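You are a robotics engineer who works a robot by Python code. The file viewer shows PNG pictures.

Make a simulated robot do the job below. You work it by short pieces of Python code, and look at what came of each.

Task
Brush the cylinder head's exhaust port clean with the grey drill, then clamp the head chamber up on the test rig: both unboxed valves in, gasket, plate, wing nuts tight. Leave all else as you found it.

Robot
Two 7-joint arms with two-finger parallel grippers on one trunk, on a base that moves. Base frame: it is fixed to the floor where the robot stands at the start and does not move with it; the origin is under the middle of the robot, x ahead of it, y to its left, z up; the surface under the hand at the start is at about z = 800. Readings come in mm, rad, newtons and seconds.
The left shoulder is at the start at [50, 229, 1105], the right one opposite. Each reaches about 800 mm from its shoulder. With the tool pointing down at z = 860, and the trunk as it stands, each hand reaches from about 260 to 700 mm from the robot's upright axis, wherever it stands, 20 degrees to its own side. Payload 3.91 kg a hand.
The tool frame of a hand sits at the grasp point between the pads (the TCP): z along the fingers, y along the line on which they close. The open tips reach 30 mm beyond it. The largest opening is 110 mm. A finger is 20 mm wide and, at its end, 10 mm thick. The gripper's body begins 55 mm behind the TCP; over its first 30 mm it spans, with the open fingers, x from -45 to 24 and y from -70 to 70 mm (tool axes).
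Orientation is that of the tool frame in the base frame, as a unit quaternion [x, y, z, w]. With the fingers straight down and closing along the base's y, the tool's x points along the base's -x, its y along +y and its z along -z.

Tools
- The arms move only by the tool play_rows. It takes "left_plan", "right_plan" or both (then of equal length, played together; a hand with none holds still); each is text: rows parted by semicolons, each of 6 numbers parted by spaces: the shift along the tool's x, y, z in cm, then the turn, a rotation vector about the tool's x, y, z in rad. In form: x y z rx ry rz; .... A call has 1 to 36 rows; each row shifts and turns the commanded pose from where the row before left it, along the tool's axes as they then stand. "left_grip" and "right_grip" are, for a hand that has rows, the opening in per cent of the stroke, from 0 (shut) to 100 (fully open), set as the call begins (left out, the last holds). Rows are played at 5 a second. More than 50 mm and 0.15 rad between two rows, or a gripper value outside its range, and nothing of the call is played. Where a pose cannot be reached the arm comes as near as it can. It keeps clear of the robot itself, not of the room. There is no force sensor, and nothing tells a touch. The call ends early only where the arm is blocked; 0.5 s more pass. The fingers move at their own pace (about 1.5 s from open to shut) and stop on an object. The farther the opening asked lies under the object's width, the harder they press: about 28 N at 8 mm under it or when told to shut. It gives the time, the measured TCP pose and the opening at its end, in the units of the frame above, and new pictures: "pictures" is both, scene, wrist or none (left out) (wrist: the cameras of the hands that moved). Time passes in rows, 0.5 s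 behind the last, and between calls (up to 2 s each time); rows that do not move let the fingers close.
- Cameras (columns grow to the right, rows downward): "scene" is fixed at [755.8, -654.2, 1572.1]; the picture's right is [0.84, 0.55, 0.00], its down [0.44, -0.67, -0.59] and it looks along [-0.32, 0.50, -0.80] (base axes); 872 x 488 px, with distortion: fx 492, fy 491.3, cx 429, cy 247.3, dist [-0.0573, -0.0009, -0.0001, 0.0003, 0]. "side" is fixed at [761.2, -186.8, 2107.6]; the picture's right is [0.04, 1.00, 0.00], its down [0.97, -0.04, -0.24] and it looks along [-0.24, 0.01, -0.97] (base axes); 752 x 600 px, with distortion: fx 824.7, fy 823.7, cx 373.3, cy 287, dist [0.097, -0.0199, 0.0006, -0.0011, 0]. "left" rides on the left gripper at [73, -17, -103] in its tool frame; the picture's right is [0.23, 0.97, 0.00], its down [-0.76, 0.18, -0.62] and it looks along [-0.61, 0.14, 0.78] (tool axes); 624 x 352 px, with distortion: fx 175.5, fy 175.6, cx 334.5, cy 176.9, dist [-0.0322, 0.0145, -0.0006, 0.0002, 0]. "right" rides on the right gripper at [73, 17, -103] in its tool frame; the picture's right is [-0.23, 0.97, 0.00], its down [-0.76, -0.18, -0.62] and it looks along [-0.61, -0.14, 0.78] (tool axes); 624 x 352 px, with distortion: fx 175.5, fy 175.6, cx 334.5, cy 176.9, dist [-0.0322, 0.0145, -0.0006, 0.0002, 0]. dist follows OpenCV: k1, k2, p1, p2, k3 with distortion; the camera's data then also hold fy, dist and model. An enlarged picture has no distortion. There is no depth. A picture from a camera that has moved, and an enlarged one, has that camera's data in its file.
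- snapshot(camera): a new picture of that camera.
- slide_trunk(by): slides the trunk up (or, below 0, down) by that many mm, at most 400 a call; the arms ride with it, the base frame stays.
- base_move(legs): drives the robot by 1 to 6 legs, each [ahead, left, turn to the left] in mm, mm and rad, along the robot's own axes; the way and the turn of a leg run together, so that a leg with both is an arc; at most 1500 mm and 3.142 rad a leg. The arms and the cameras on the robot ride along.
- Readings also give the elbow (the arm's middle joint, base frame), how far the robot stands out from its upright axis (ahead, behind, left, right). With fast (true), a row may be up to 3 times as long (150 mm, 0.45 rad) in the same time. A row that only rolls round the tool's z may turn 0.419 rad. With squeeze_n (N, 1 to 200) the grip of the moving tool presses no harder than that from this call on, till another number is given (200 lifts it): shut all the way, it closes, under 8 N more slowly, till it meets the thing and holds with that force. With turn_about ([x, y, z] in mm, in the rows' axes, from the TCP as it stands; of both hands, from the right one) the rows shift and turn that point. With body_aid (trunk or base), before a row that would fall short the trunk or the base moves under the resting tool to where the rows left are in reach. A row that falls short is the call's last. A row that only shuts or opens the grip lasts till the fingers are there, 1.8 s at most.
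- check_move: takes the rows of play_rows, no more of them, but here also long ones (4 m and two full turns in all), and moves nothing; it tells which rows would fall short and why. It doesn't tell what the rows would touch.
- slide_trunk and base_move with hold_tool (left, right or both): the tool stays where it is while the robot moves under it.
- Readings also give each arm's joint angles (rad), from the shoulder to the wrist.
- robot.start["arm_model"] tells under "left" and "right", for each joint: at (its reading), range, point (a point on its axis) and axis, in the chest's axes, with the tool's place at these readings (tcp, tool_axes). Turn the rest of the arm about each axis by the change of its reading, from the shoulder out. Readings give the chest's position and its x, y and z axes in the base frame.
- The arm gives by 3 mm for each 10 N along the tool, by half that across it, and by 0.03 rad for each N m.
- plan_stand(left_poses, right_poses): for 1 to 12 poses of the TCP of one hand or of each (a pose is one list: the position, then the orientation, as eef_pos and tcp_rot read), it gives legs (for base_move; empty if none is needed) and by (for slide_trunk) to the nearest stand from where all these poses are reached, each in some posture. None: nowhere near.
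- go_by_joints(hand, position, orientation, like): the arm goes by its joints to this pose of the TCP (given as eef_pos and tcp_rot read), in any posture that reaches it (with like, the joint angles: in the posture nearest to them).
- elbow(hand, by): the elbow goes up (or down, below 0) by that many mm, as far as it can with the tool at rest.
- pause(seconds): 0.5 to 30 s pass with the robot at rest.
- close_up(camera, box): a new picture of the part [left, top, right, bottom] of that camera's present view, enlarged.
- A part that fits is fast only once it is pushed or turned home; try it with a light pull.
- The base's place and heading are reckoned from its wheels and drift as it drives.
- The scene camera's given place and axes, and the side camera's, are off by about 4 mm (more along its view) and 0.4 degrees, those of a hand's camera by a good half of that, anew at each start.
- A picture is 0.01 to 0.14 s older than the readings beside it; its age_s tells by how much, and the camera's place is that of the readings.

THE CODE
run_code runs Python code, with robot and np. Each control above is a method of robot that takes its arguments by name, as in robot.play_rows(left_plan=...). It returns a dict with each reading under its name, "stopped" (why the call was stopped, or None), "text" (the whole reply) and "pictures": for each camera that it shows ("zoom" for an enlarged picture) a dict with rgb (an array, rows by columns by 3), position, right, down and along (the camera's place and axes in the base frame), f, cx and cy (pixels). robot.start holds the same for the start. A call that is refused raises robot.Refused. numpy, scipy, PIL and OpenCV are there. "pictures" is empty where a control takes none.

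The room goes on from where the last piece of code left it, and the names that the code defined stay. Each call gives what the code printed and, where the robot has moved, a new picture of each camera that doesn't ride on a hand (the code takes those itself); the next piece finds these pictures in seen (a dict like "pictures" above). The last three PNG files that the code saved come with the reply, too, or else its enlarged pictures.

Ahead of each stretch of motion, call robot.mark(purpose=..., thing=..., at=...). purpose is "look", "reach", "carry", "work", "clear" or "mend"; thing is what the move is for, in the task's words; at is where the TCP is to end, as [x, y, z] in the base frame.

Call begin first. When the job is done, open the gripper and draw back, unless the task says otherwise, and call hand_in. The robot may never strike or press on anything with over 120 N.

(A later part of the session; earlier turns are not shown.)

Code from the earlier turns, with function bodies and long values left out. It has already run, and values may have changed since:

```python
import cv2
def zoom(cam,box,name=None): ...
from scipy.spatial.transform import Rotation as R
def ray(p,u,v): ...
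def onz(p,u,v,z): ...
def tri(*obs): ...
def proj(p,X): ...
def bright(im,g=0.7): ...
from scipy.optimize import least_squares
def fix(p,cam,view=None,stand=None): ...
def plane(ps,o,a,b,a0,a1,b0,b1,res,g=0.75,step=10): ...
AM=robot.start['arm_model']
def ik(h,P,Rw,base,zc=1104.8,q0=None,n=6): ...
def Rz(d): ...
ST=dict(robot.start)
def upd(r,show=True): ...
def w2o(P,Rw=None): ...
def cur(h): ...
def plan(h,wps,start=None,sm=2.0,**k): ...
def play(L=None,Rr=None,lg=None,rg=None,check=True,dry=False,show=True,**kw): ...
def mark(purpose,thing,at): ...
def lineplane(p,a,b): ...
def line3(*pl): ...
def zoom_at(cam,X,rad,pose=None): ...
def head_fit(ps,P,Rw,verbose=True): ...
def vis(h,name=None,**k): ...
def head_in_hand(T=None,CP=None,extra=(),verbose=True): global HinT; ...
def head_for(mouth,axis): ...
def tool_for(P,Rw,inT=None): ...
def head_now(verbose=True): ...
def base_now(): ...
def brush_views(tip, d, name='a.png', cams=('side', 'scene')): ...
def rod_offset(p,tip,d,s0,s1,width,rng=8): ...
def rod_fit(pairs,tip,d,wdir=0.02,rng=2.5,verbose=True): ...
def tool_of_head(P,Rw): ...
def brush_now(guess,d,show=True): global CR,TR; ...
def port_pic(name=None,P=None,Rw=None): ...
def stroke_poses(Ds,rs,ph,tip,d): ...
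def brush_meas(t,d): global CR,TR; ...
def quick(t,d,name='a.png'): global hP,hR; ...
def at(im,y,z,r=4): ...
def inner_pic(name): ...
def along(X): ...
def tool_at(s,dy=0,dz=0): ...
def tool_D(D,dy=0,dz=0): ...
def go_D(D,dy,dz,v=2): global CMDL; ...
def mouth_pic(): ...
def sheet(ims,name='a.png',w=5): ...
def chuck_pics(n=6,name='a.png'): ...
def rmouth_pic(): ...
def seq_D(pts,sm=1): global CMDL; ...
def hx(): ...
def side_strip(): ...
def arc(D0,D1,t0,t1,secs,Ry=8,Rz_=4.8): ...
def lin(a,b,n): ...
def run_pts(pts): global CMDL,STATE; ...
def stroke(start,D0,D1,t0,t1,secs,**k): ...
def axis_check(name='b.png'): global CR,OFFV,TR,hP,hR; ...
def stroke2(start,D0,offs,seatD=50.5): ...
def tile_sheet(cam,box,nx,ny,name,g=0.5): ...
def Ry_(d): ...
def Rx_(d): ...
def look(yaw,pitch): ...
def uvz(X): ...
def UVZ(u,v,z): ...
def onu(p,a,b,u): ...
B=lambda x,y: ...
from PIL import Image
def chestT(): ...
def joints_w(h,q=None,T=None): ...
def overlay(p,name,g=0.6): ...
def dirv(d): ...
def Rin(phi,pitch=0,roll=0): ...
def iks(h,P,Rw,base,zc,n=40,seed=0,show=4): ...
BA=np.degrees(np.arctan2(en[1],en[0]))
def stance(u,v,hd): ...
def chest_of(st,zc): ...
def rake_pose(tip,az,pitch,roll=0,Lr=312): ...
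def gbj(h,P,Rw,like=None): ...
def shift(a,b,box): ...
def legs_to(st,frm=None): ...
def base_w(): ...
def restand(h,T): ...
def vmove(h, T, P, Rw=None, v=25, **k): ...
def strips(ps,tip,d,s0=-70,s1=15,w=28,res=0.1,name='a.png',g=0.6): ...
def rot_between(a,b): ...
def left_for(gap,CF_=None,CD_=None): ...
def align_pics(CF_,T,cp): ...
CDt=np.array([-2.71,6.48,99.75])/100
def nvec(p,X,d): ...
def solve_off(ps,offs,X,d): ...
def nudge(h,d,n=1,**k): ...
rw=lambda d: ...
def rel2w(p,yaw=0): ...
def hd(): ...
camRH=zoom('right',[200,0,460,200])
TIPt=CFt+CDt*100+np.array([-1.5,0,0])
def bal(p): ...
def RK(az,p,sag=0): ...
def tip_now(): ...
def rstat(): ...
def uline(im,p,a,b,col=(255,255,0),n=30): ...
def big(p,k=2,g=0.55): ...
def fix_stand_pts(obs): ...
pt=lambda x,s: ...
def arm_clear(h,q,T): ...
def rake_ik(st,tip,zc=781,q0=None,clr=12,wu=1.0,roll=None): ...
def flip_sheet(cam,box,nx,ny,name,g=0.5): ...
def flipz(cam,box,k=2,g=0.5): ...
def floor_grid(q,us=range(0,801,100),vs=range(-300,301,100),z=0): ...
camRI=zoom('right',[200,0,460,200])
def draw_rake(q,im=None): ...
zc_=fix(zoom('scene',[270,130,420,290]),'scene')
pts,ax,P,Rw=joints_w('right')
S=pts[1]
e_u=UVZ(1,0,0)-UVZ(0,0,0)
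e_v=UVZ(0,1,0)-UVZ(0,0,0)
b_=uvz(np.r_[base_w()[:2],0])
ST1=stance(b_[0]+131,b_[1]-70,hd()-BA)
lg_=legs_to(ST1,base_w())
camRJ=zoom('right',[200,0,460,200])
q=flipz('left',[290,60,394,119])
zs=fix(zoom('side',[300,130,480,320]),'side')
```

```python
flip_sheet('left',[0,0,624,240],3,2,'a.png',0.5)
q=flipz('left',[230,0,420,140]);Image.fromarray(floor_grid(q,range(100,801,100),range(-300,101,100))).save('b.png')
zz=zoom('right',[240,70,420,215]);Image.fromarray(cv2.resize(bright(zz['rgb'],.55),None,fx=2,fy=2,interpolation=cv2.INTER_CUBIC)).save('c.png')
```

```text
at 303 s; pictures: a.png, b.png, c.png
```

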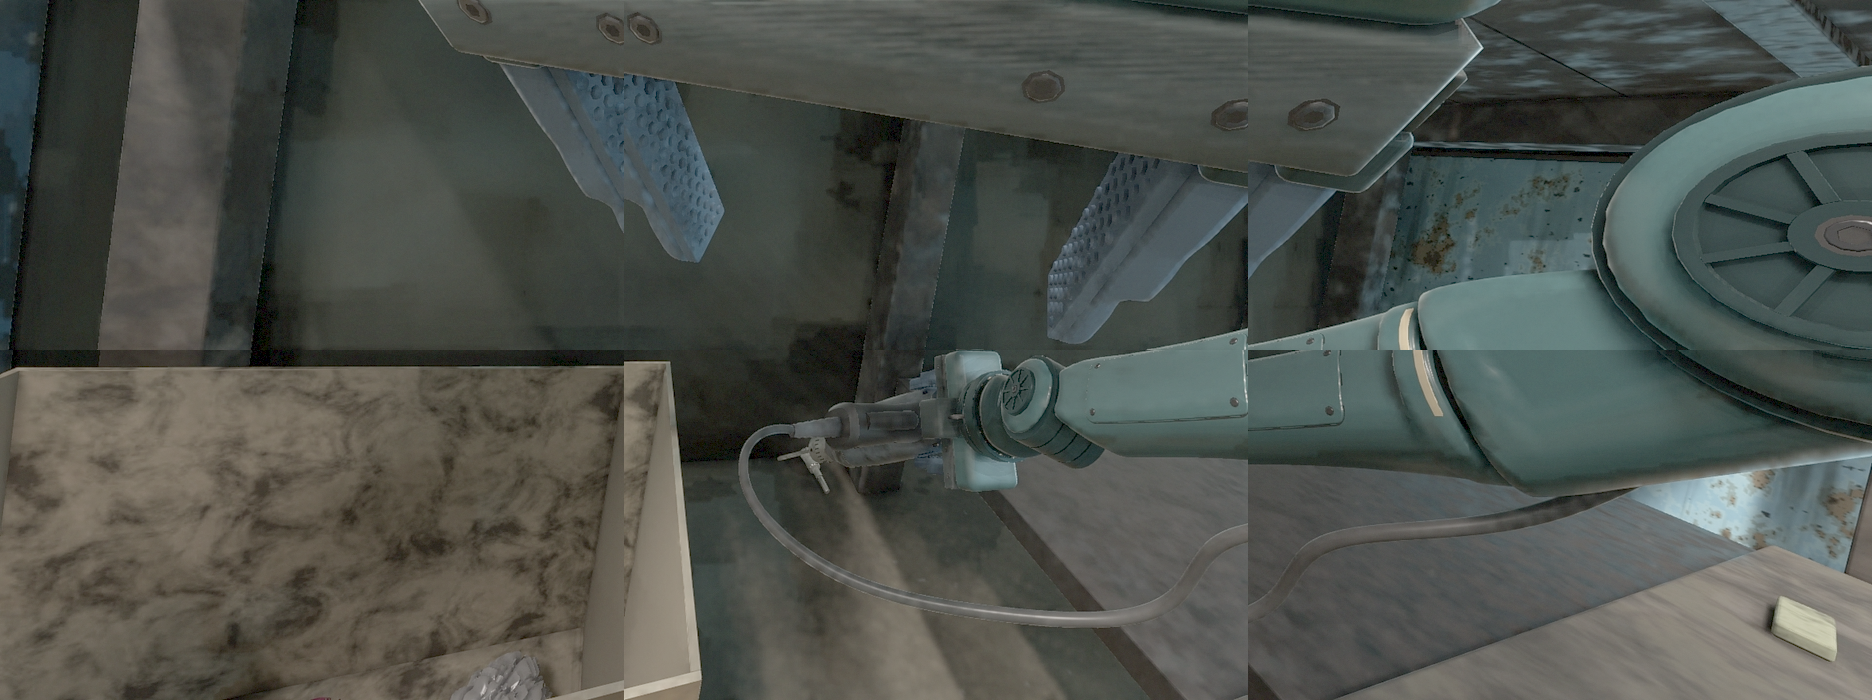

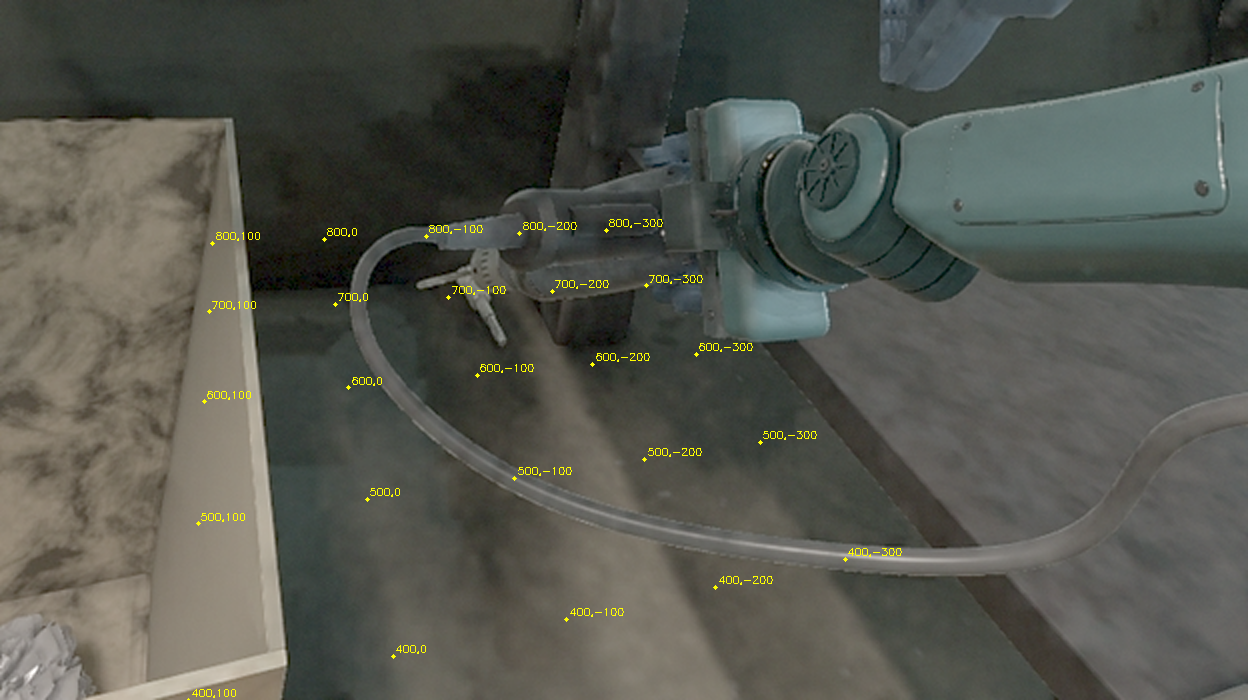

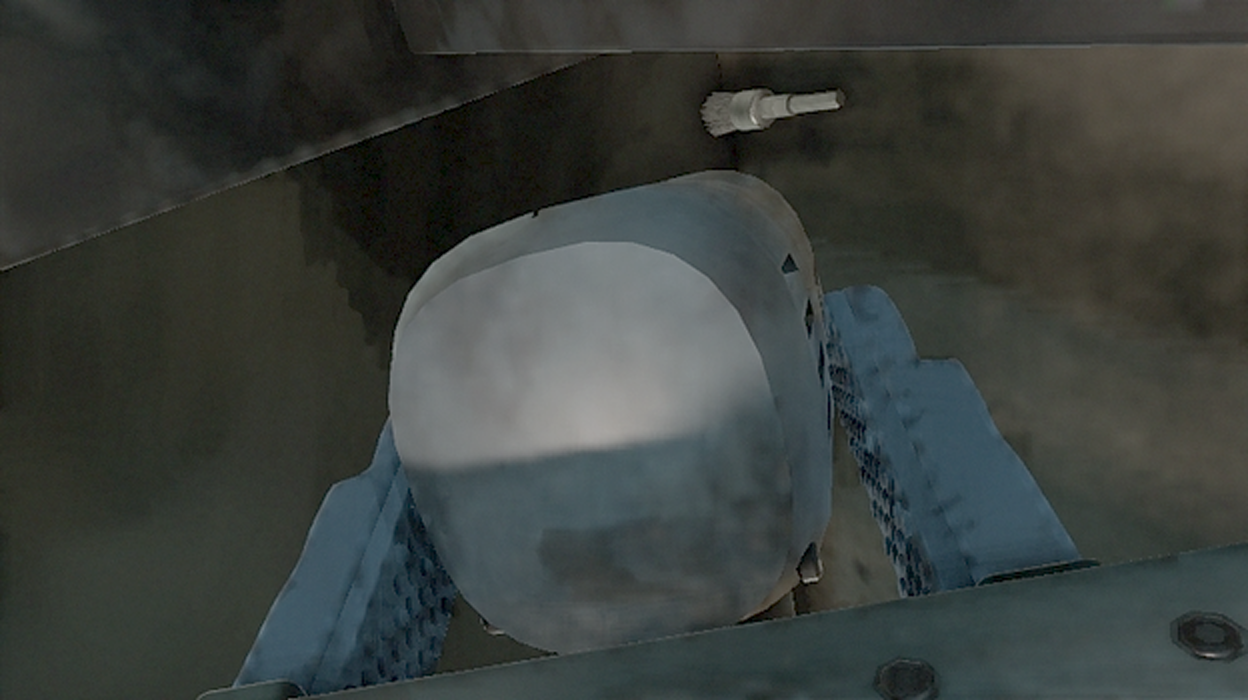

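```python
def on_sphere(q,uv,C,Rr):
    o,d=ray(q,*uv);d=d/np.linalg.norm(d);b=(C-o)@d;t=b+np.sqrt(b*b-((C-o)@(C-o)-Rr*Rr));return o+t*d
q=flipz('left',[290,60,394,119]);P,Rw=cur('right')
Xt=on_sphere(q,(337,433),P,325.5);Xc=on_sphere(q,(505,395),P,225-26);print('tip',uvz(Xt),'in tool',Rw.T@(Xt-P))
zr=big(fix(zz,'right'),2)
B0=tri((q,537,567),(zr,841,98));B1=tri((q,447,402),(zr,708,113));print(uvz(B0[0]),B0[1],uvz(B1[0]),B1[1])
print(uvz(onz(q,537,567,3.6)),uvz(onz(q,447,402,10)),uvz(onz(zr,841,98,3.6)),uvz(onz(zr,708,113,10)))
print('leg corner',uvz(onz(q,660,570,0)),uvz(onz(q,833,562,0)),'wall',uvz(onz(q,100,437,0)),uvz(onz(q,330,428,0)))
```

```text
tip [672.95 -61.36  29.94] in tool [-92.82  36.48 309.84]
[ 625.67 -126.67    8.28] [0.77, 0.77] [ 722.4  -117.98   11.46] [2.52, 2.52]
[ 630.83 -129.19    3.6 ] [ 719.97 -117.57   10.  ] [ 632.43 -124.8     3.6 ] [ 729.5  -116.64   10.  ]
leg corner [ 628.93 -175.97    0.  ] [ 625.37 -243.96    0.  ] wall [724.95  12.2    0.  ] [722.99 -73.53   0.  ]
at 303 s; pictures: 831_zoom.png
```

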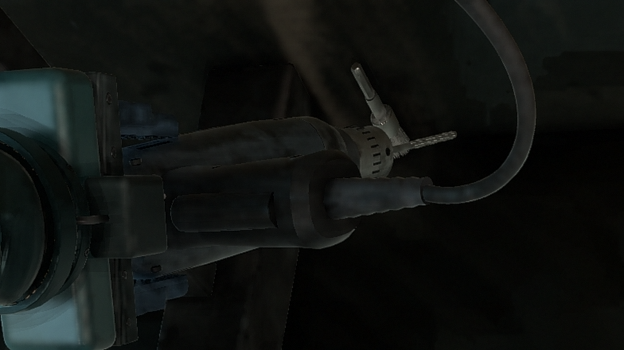

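```python
qb=flipz('left',[230,0,420,140])
x_,d_=line3(lineplane(zr,(413,53),(1240,44)),lineplane(qb,(785,345),(1130,700)));d_*=np.sign(d_@e_u)
for u in(300,650):
    t=(u-uvz(x_)[0])/(d_@e_u);print('shelf edge',uvz(x_+t*d_))
TIPt=Rw.T@(Xt-P);CDt=TIPt/np.linalg.norm(TIPt)
def stn(): return base_w()
def rake_ik(st,tip,zc=781,q0=None,clr=12,wu=1.0,roll=6,w6=1.0):
    T=chest_of(st,zc);rg=np.array(AM['right']['range']);q0=np.array([0.3,0.3,0.77,0.55,-1.5,-0.2,0.] if q0 is None else q0)
    def f(q):
        pts,ax,P,Rw=joints_w('right',q,T);c=arm_clear('right',q,T);S,E,W=pts[1],pts[3],pts[5];n=np.cross(W-S,[0,0,1.]);n/=np.linalg.norm(n)
        return np.r_[(uvz(P+Rw@TIPt)-tip)*[wu,1,1],(Rw[2,0]+np.sin(np.radians(roll))*np.hypot(Rw[0,2],Rw[1,2]))*200,3*np.minimum(c-clr,0),q[5]*w6,(E-S)@n*0.05,(q[4]-q0[4])*0.05]
    s=least_squares(f,q0,bounds=(rg[:,0]+.03,rg[:,1]-.03))
    pts,ax,P,Rw=joints_w('right',s.x,T)
    return s.x,uvz(P+Rw@TIPt),arm_clear('right',s.x,T),uvz(pts[3]),uvz(pts[5]),uvz(P),np.degrees(np.arcsin(-Rw[2,2]))
print(*rake_ik(stn(),(760,-143,5),clr=10,wu=0.1))
o_=rake_ik(stn(),(684,-143,5),clr=13);print(*o_)
pts,ax,P2,R2=joints_w('right',o_[0])
for c in[(24,70,-55),(24,70,-85),(-45,70,-85),(90,35,-90),(10,50,30)]: print(c,uvz(P2+R2@c))
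```

```text
shelf edge [ 300.   -189.72  181.54]
shelf edge [ 650.   -187.51  164.47]
[ 0.33  0.33  0.75  0.5  -1.35 -0.2   0.04] [ 687.61 -142.98    5.58] [ 38.8   23.09   9.92 113.42 120.42] [  55.61 -129.64  512.63] [ 290.   -134.95  324.39] [ 437.4  -174.83  211.33] 36.519656899140884
[ 0.31  0.32  0.77  0.52 -1.37 -0.18  0.04] [ 683.95 -143.      5.04] [ 38.8   24.84  12.99 116.19 123.19] [  49.75 -129.65  509.3 ] [ 284.56 -137.54  321.67] [ 432.88 -176.46  209.47] 36.19692502270868
(24, 70, -55) [ 343.27 -170.19  182.64]
(24, 70, -85) [ 319.9  -164.05  200.41]
(-45, 70, -85) [341.46 -98.76 206.2 ]
(90, 35, -90) [ 314.39 -234.24  225.87]
(10, 50, 30) [ 424.75 -179.36  149.5 ]
at 303 s; pictures: 832_zoom.png
```

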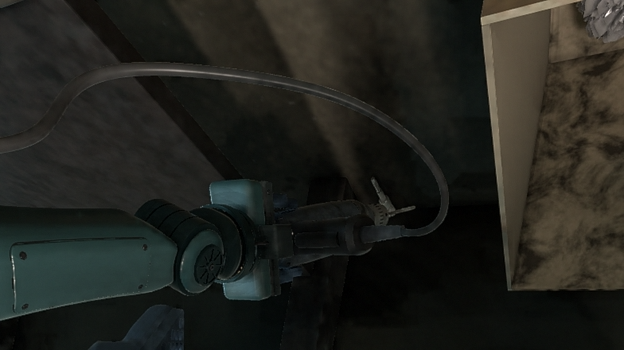

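```python
P,Rw=cur('right');Xt=P+Rw@TIPt
Wp=P-190*Rw[:,2];axr=np.cross([0,0,1.],Xt-Wp);axr/=np.linalg.norm(axr)
Rp=R.from_rotvec(axr*np.radians(1.5)).as_matrix();R1=Rp@Rw
X1=Xt+[0,0,-38]+UVZ(-18,0,0)-UVZ(0,0,0);P1=X1-R1@TIPt
def clr_for(P_,R_):
    q,e,el=ik('right',*w2o(P_,R_),base_now()[0],base_now()[1],np.array(ST['right_joint angles']));return q,round(e,1),arm_clear('right',q,chestT()).round()
print(uvz(X1),uvz(P1),clr_for(P1,R1))
wps=[(P1,R1,9)]
for t in(0.25,0.5,0.75,1.0):
    wps.append((X1+Rz(-13*t)@(P1-X1),Rz(7*t)@R1,10))
print(uvz(wps[-1][0]),clr_for(*wps[-1][:2]))
mark('mend','rake, straighten it in the grip',wps[-1][0])
r=play(None,plan('right',wps[:1],w=0.03));rstat()
q=flipz('left',[290,60,394,119]);Image.fromarray(draw_rake(q,floor_grid(q,range(500,801,50),range(-200,1,50)))).save('a.png')
```

```text
[654.95 -61.36  -8.06] [ 410.38 -142.43  190.85] (array([ 0.31,  0.24,  0.98,  0.49, -0.48,  0.14, -1.3 ]), 0.0, array([ 39.,  29.,  21., 124., 131.]))
[398.41 -85.33 190.85] (array([ 0.27,  0.18,  0.79,  0.59, -0.43,  0.1 , -1.27]), 0.0, array([ 39.,  35.,  31., 132., 139.]))
t 304.9 stopped: None
  left [519.63 -56.56 461.1 ] yaw -42.8 z [ 56.37 -52.32 -63.91] w 100.2 q [ 1.24  0.01 -1.89  1.63  0.57 -0.55  0.84]
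  right [ 763.53 -361.48  193.  ] yaw 76.4 z [ 81.84 -22.26 -52.97] w 64.8 q [ 0.23  0.29  0.67  0.53  0.43  0.13 -1.89]
tip [654.3 -59.4  -3.2] az 18.5 pitch 37.1 roll -0.8 TCP [ 408. -142.  193.] S [-101. -125.  781.] E [  27. -137.  498.] W [ 247. -137.  294.] clear [ 39.  32.  25. 127. 134.]
at 305 s; pictures: scene, side, a.png
```

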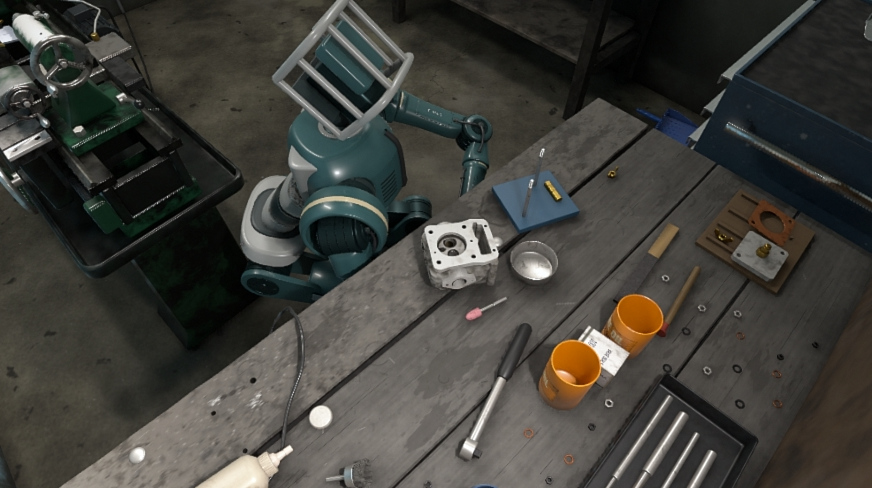

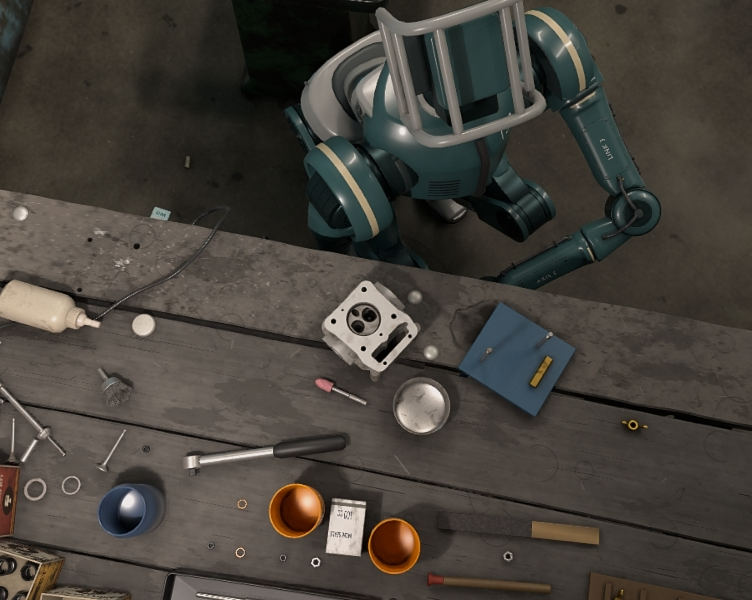

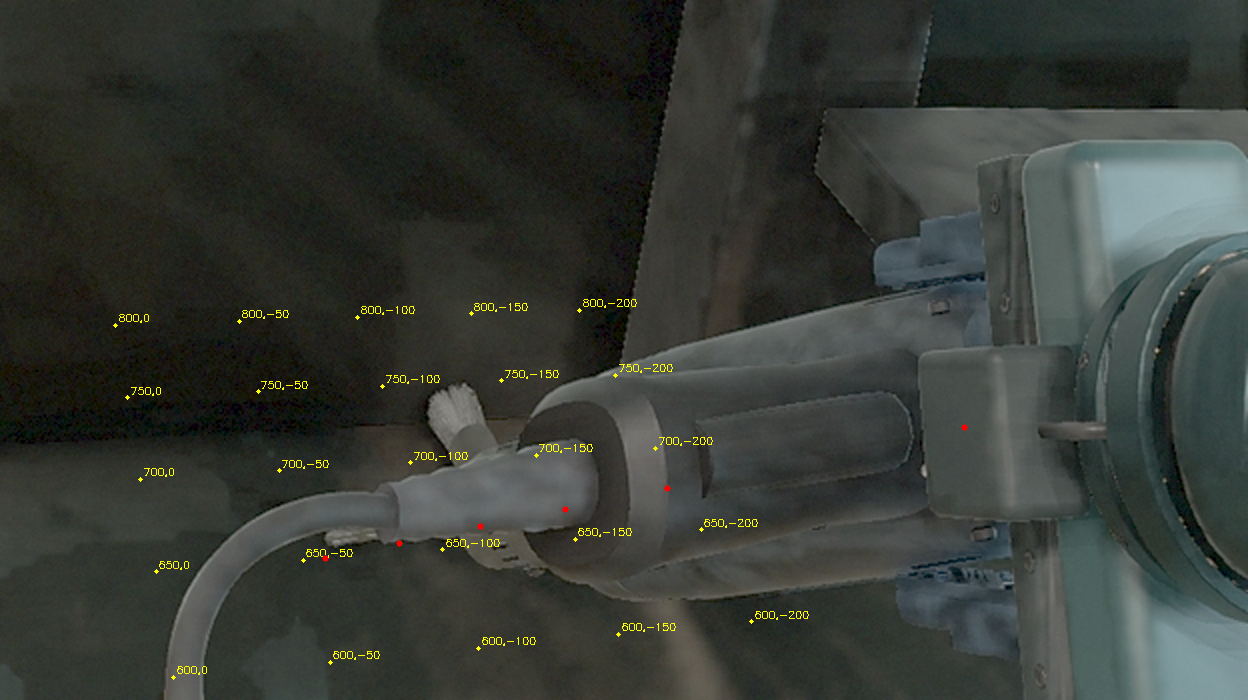

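```python
r=play(None,plan('right',wps[1:],start=(P1,R1),w=0.025));rstat()
camRK=zoom('right',[200,0,460,200]);sheet([bright(x['rgb'],.6) for x in(camRH,camRK)],'b.png',2)
q=flipz('left',[290,60,394,119]);Image.fromarray(draw_rake(q,floor_grid(q,range(500,801,50),range(-200,1,50)))).save('a.png')
```

```text
t 306.7 stopped: None
  left [519.73 -56.76 461.  ] yaw -42.9 z [ 56.29 -52.47 -63.86] w 100.2 q [ 1.24  0.01 -1.89  1.63  0.57 -0.55  0.84]
  right [ 765.43 -305.98  190.7 ] yaw 82.4 z [ 82.85 -12.69 -54.54] w 63.3 q [ 0.22  0.22  0.62  0.61  0.39  0.08 -1.89]
tip [629.3  22.4  -9.7] az 25.3 pitch 38.0 roll -0.6 TCP [397. -87. 191.] S [-101. -125.  781.] E [  13. -123.  492.] W [ 239. -101.  295.] clear [ 39.  36.  31. 133. 140.]
at 307 s; pictures: scene, side, b.png, a.png
```

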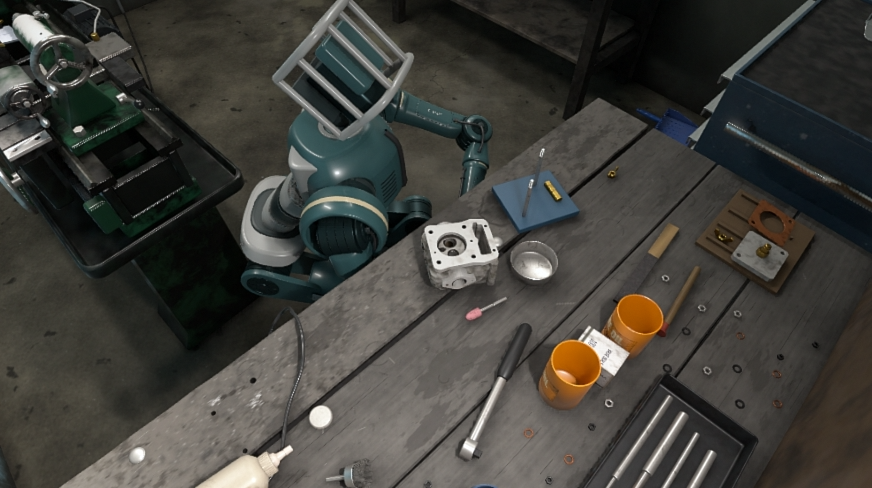

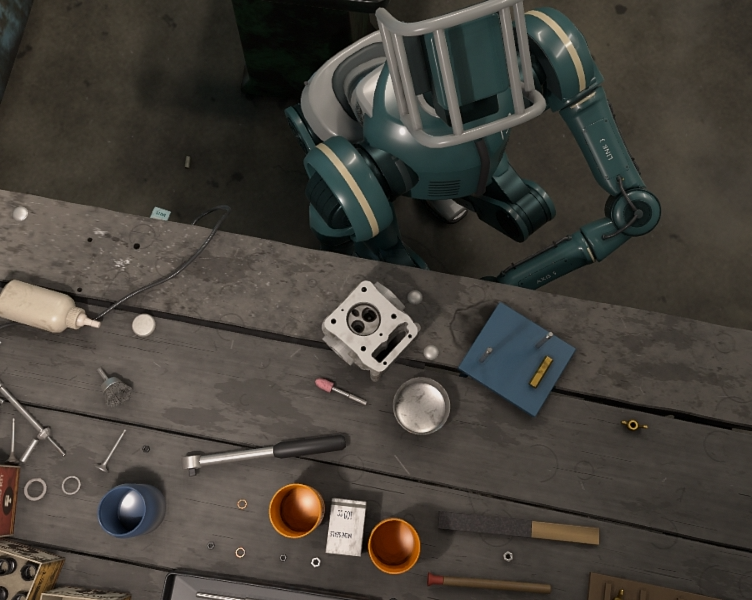

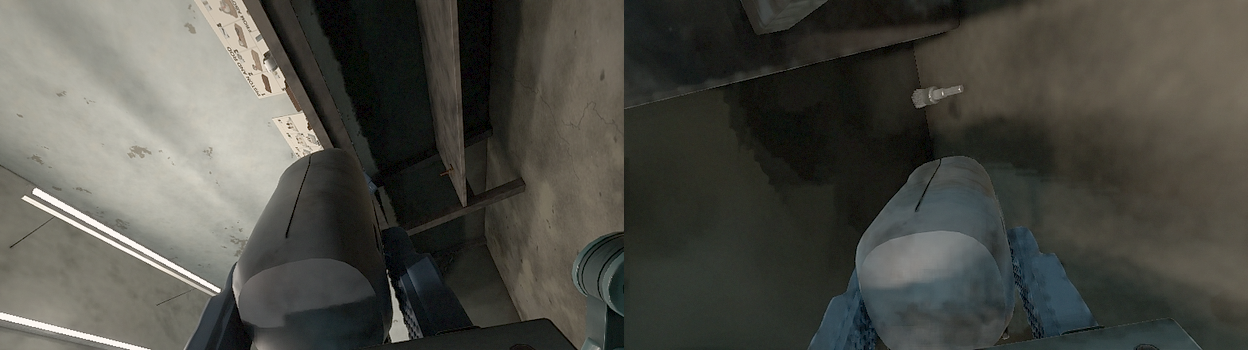

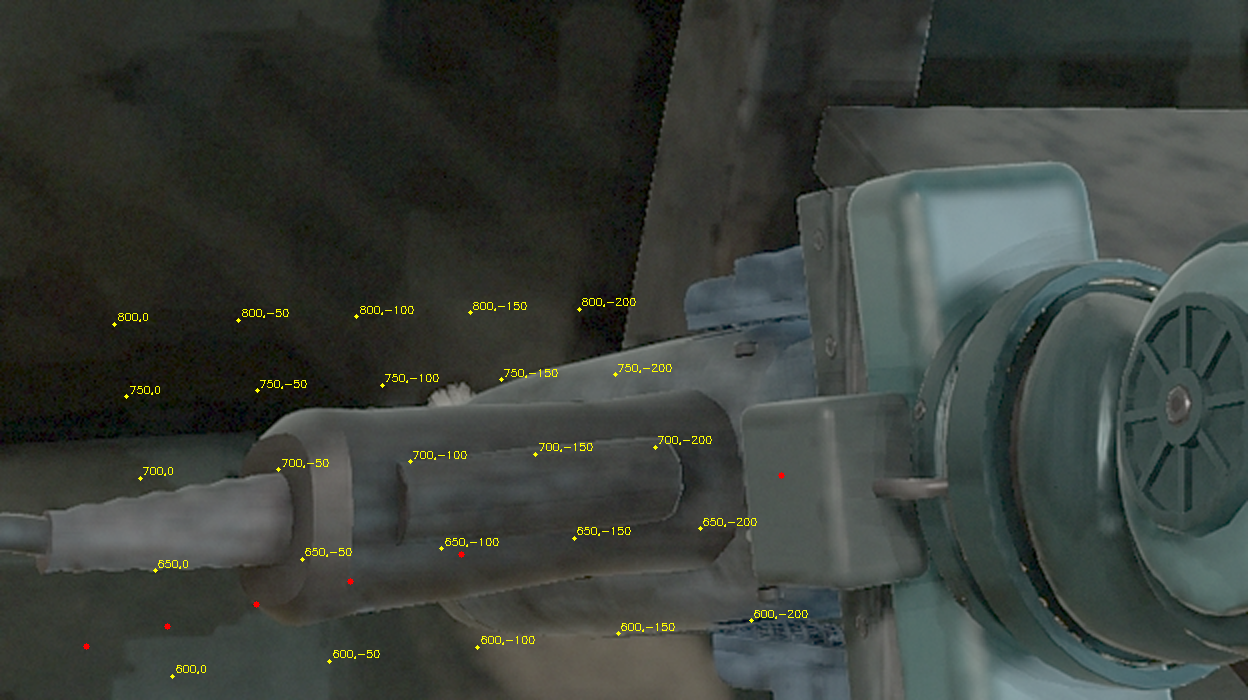

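```python
P,Rw=cur('right');TIPt=Rw.T@(UVZ(655,-60,2.5)-P);print(TIPt,np.linalg.norm(TIPt));TIPt=TIPt/np.linalg.norm(TIPt)*325.5+[0,6,0];CDt=TIPt/np.linalg.norm(TIPt)
QN=lambda:np.array(ST['right_joint angles'])
o1=rake_ik(stn(),(668,-65,38),q0=QN(),clr=13,roll=4,w6=3);o2=rake_ik(stn(),(688,-140,36),q0=o1[0],clr=13,roll=4,w6=3);print(*o1);print(*o2)
def wp_of(o_,v=12):
    pts,ax,P_,R_=joints_w('right',o_[0]);return (P_,R_,v)
PLn,RLn=cur('left')
L=plan('left',[(PLn+[0,0,-72],None,15)])
mark('mend','rake, beside the fallen brush',wp_of(o2)[0])
r=play(L,plan('right',[wp_of(o1),wp_of(o2)],w=0.03));rstat()
camRK=zoom('right',[200,0,460,200]);sheet([bright(x['rgb'],.6) for x in(camRH,camRK)],'b.png',2)
q=flipz('left',[290,75,394,134]);Image.fromarray(draw_rake(q,floor_grid(q,range(500,801,50),range(-200,1,50)))).save('a.png')
```

```text
[ -8.55  16.48 319.61] 320.15318739922407
[ 0.16  0.14  0.71  0.83  0.39  0.   -1.89] [668. -65.  38.] [ 38.59  42.5   44.35 144.19 151.19] [ -14.2  -119.15  482.64] [ 234.97 -103.08  315.15] [399.03 -92.54 219.89] 30.058251873521673
[ 0.21  0.22  0.8   0.73  0.39  0.   -1.89] [ 688. -140.   36.] [ 38.59  36.37  32.68 134.1  141.1 ] [  10.54 -128.3   490.91] [ 257.55 -136.26  319.68] [ 420.4  -141.55  221.94] 30.922706357809066
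10 rows; check: left hand would fall short: row 3, 4, 5, 6, 7 (row 3: the arm would meet the robot's body; short by 15.0 mm and 0.0 rad; no clear posture reaches the last pose from here; it does with the base 0.0 mm ahead and 100.0 to the left; it does with the tool turned by [-0.122, 0.122, -0.209] rad about the base axes; with body_aid the robot looks for a place from which the rows are in reach)
tip [656.  -59.8  -5.7] az 6.1 pitch 37.1 roll -0.6 TCP [397. -87. 191.] S [-101. -125.  781.] E [  13. -123.  492.] W [ 239. -101.  295.] clear [ 39.  36.  31. 133. 140.]
at 307 s; pictures: scene, side, b.png, a.png
```

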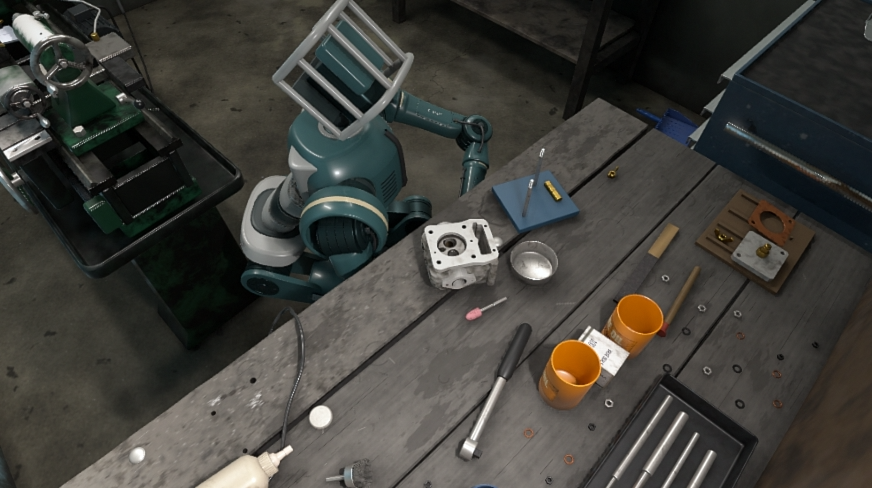

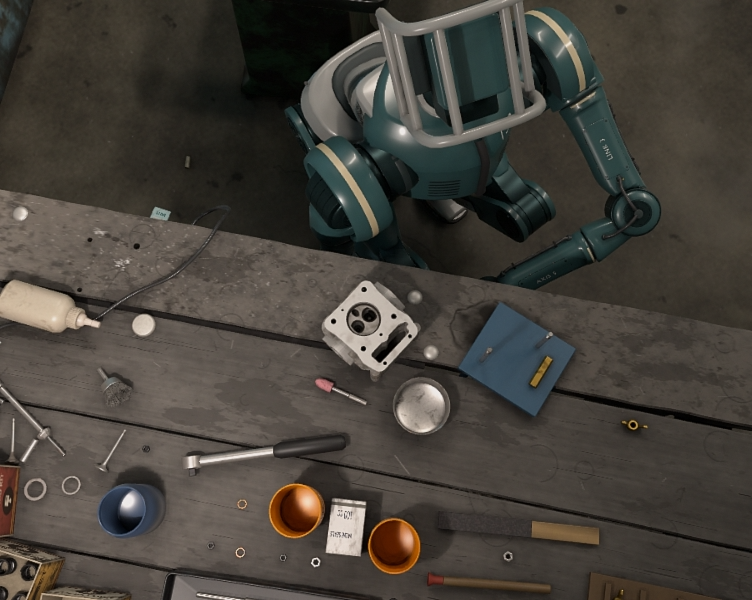

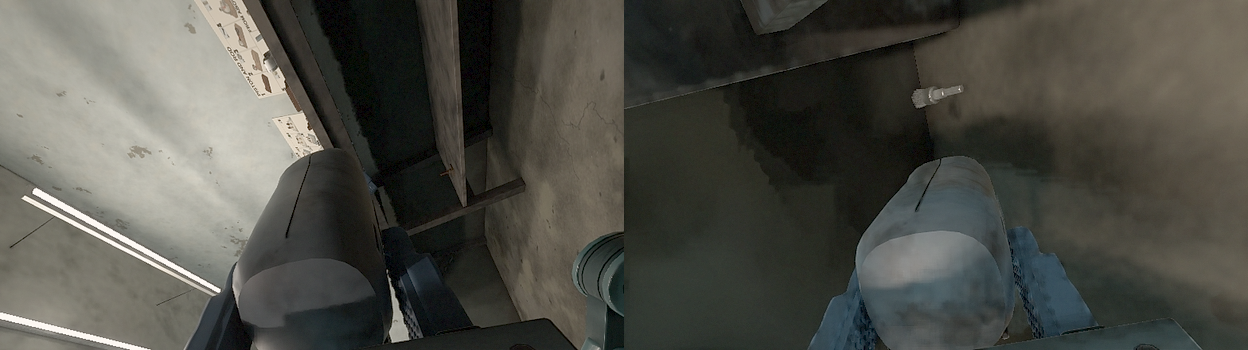

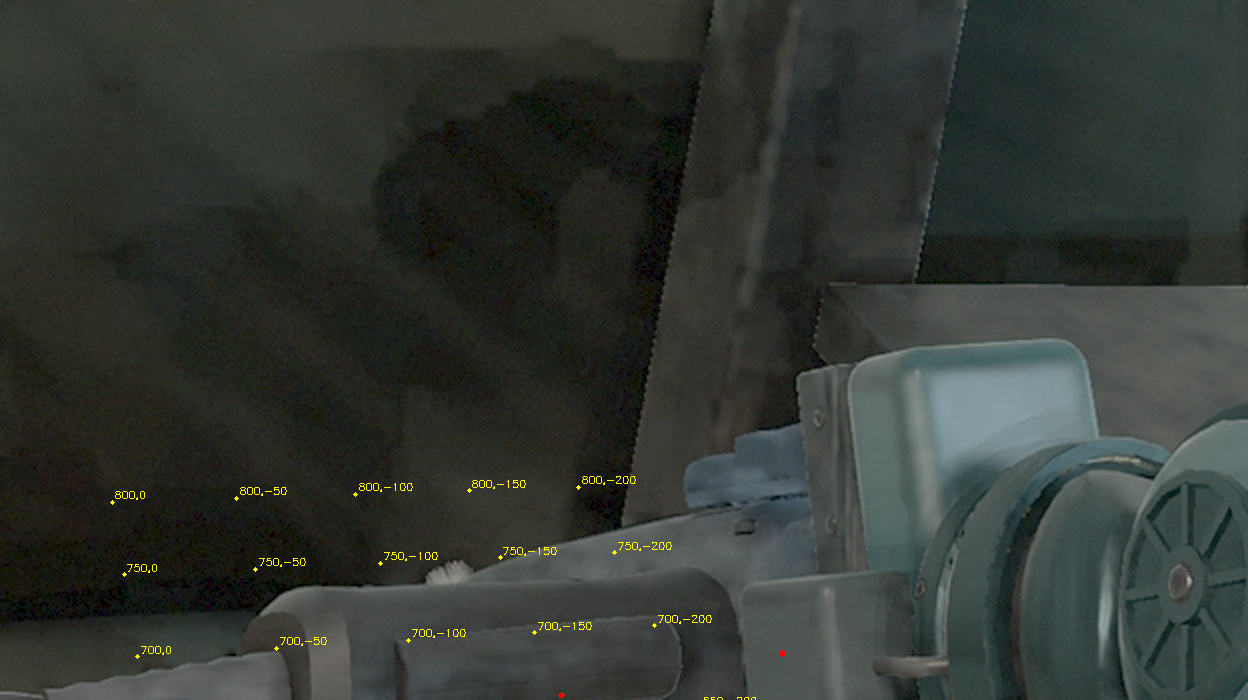

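```python
print(uvz(PLn))
L=plan('left',[(PLn+e_u*75+[0,0,-30],None,20),(PLn+e_u*100+[0,0,-112],None,20)])
r=play(L,plan('right',[wp_of(o1),wp_of(o2)],w=0.03));rstat()
if r:
    camRK=zoom('right',[200,0,460,200]);sheet([bright(x['rgb'],.6) for x in(camRH,camRK)],'b.png',2)
    def lview(tip,half=52,name='a.png',k=2):
        p=fix(robot.snapshot(camera='left')['pictures']['left'],'left');u,v=proj(p,UVZ(*tip))[0];hh=half*352/624
        v=max(v,hh);q=flipz('left',[int(u-half),int(v-hh),int(u+half),int(v+hh)],k)
        st=50 if half<80 else 100
        Image.fromarray(draw_rake(q,floor_grid(q,range(-100,801,st),range(-200,101,st)))).save(name);return q
    q=lview((660,-120,20))
```

```text
[102.25 100.61 461.  ]
11 rows; check: left hand would fall short: row 11 (row 11: the arm would meet the robot's body; short by 4.0 mm and 0.0 rad; no clear posture reaches the last pose from here; it does with the base 0.0 mm ahead and -100.0 to the left; with body_aid the robot looks for a place from which the rows are in reach)
tip [656.  -59.8  -5.7] az 6.1 pitch 37.1 roll -0.6 TCP [397. -87. 191.] S [-101. -125.  781.] E [  13. -123.  492.] W [ 239. -101.  295.] clear [ 39.  36.  31. 133. 140.]
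at 307 s; pictures: scene, side
```

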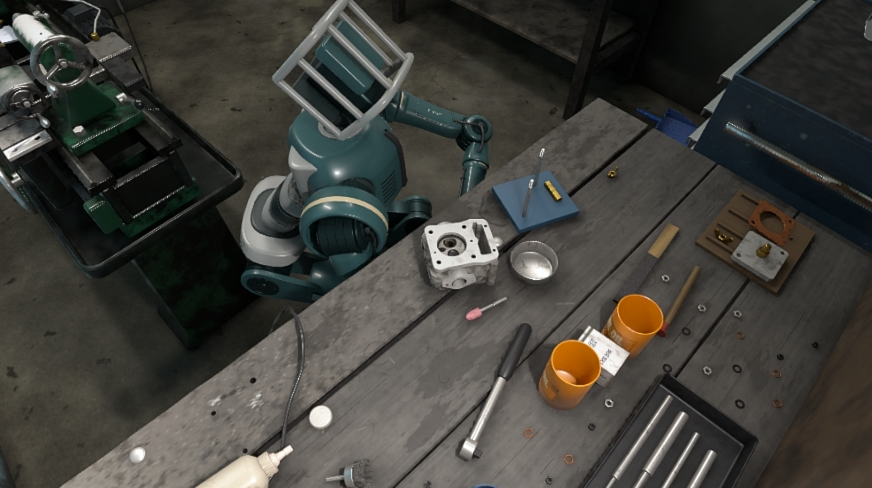

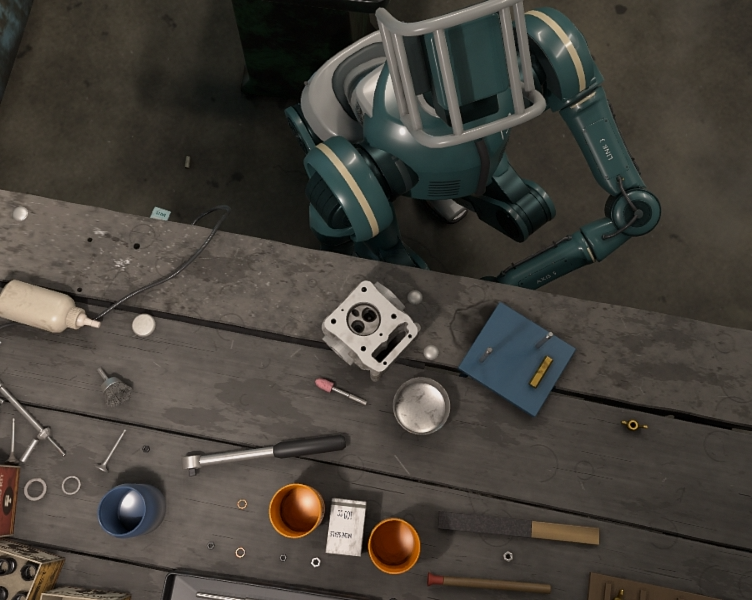

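```python
def lview(tip,half=52,name='a.png',k=2):
    p=fix(robot.snapshot(camera='left')['pictures']['left'],'left');u,v=proj(p,UVZ(*tip))[0];hh=half*352/624
    v=max(v,hh);q=flipz('left',[int(u-half),int(v-hh),int(u+half),int(v+hh)],k)
    st=50 if half<80 else 100
    Image.fromarray(draw_rake(q,floor_grid(q,range(-100,801,st),range(-200,101,st)))).save(name);return q
L=plan('left',[(PLn+e_u*70+e_v*15+[0,0,-30],None,20),(PLn+e_u*92+e_v*20+[0,0,-106],None,20)])
r=play(L,plan('right',[wp_of(o1),wp_of(o2)],w=0.03));rstat()
if r:
    camRK=zoom('right',[200,0,460,200]);sheet([bright(x['rgb'],.6) for x in(camRH,camRK)],'b.png',2)
    q=lview((660,-120,20))
```

```text
t 311.2 stopped: stopped in row 9 (right hand): the arm was blocked; the commanded pose is now the measured one
  left [602.74 -58.56 391.5 ] yaw -43.1 z [ 56.11 -52.38 -64.09] w 100.2 q [ 1.24 -0.29 -2.17  1.01  1.   -0.13  0.6 ]
  right [ 764.45 -339.18  213.4 ] yaw 70.9 z [ 84.   -17.54 -51.34] w 63.2 q [ 0.13  0.64 -0.53  0.74  2.16  0.48 -2.37]
clock: 311.2
left_eef_pos: [600.4, -57.5, 391.5]
left_tcp_rot: [0.334, 0.842, -0.156, 0.394]
left_gripper_width: 100.2
left_joint angles: [1.244, -0.293, -2.171, 1.007, 1.005, -0.129, 0.602]
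left_elbow: [312.0, 214.6, 679.5]
right_eef_pos: [761.1, -338.7, 213.4]
right_tcp_rot: [-0.525, 0.694, -0.373, 0.323]
right_gripper_width: 63.2
right_joint angles: [0.127, 0.642, -0.527, 0.745, 2.164, 0.483, -2.372]
right_elbow: [406.6, -352.5, 536.7]
left joints allow a turn about the tool's z of: [5.585, -1.92]
right joints allow a turn about the tool's z of: [5.76, -0.698]
trunk travel left (down, up): [-3.0, 500.0]
robot x, y, heading: [103.4, -62.1, 0.556]
stands out: [488.0, 295.0, 295.0, 625.0]
chest position: [104.2, -61.4, 781.9]
chest axes: [[0.8479, 0.5301, 0.001], [-0.5301, 0.8479, 0.0018], [0.0001, -0.0021, 1.0]]
stopped in row 9 (right hand): the arm was blocked; the commanded pose is now the measured one
tip [ 671.2 -104.5   27.6] az 3.3 pitch 34.8 roll 3.8 TCP [ 404. -120.  213.] S [-101. -125.  782.] E [  59. -215.  531.] W [ 241. -123.  310.] clear [ 39.  19.  -1.  96. 103.]
at 312 s; pictures: scene, side, b.png, a.png
```

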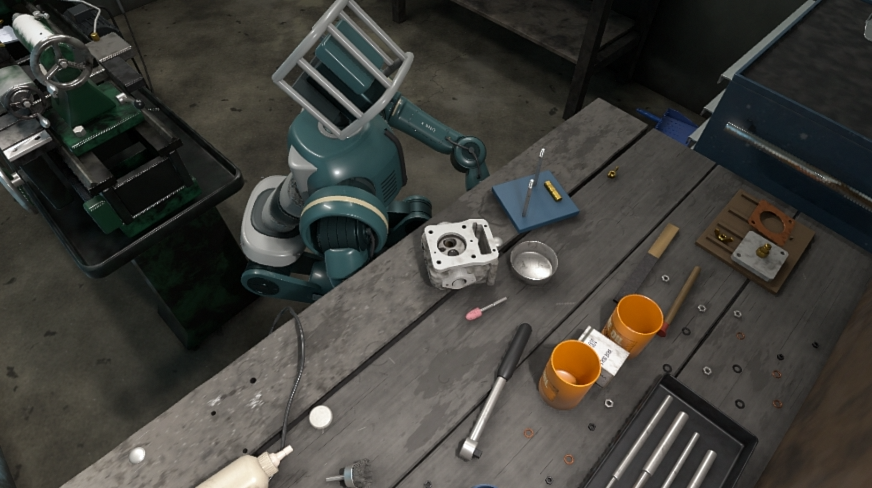

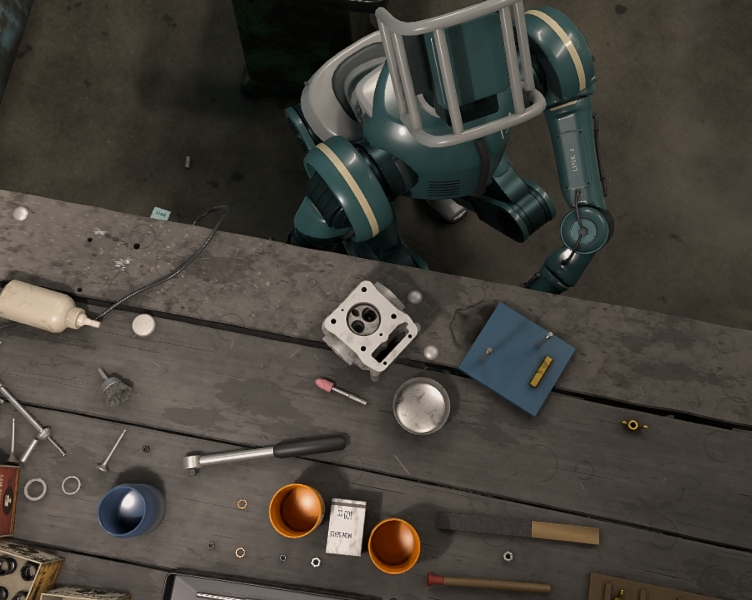

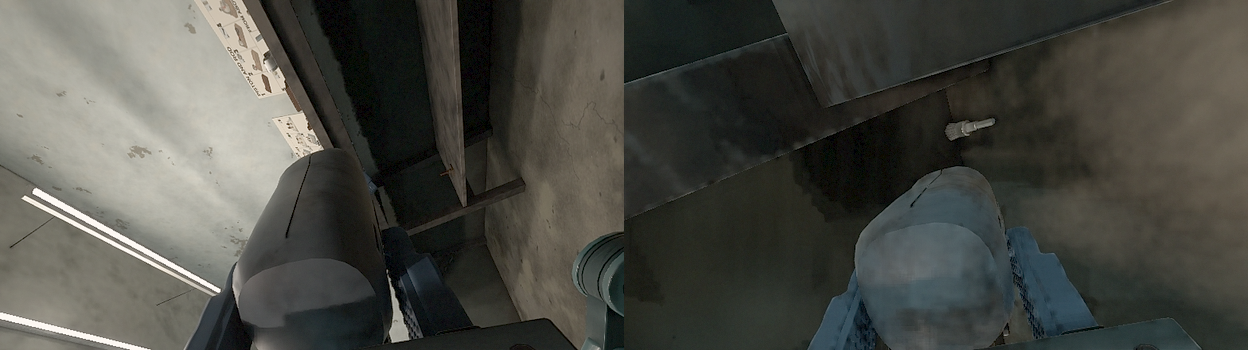

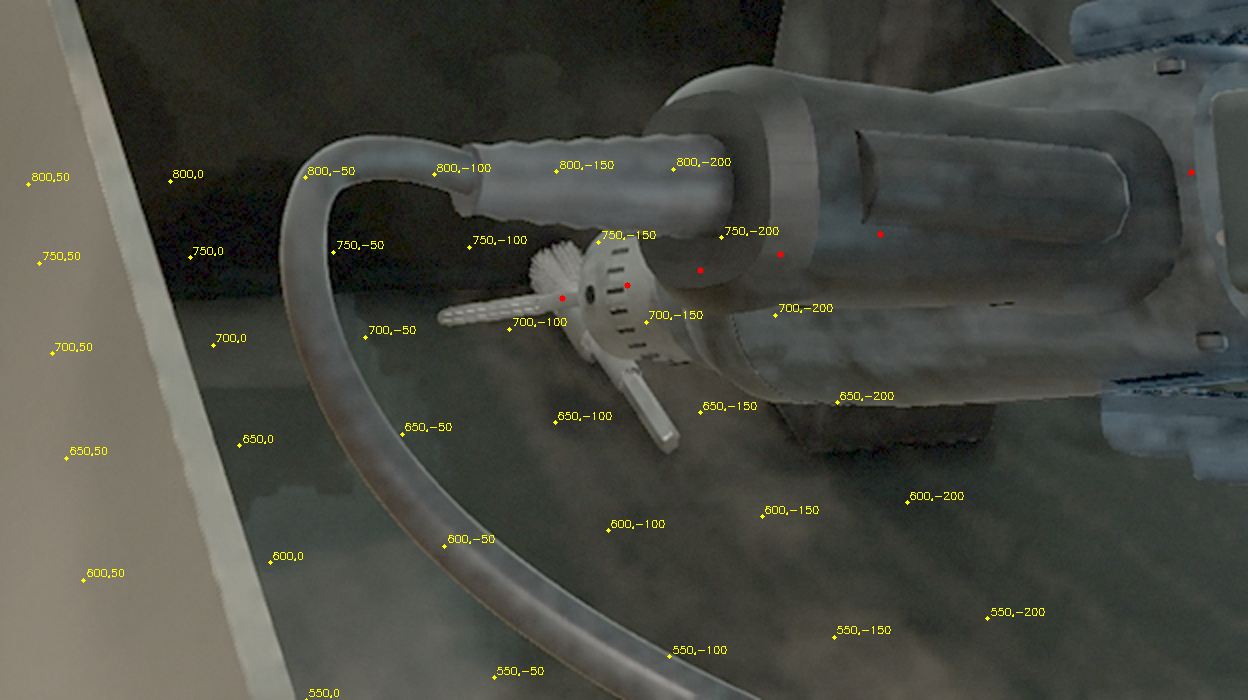

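```python
r=upd(robot.elbow(hand='right',by=-45));rstat()
camRL=zoom('right',[200,0,460,200]);sheet([bright(x['rgb'],.6) for x in(camRK,camRL)],'b.png',2)
q=lview((660,-100,20))
```

```text
t 313.9 stopped: None
  left [603.14 -57.56 389.7 ] yaw -43.0 z [ 56.1  -52.49 -64.01] w 100.2 q [ 1.24 -0.3  -2.18  1.    1.01 -0.12  0.6 ]
  right [ 764.04 -337.38  208.  ] yaw 70.9 z [ 84.14 -17.38 -51.18] w 63.2 q [ 0.14  0.28  0.49  0.7   1.16  0.12 -2.39]
tip [ 670.7 -102.2   22.7] az 3.4 pitch 34.7 roll 3.8 TCP [ 403. -118.  208.] S [-100. -124.  784.] E [   6. -149.  493.] W [ 240. -123.  306.] clear [ 38.  37.  33. 132. 139.]
at 314 s; pictures: scene, side, b.png, a.png
```

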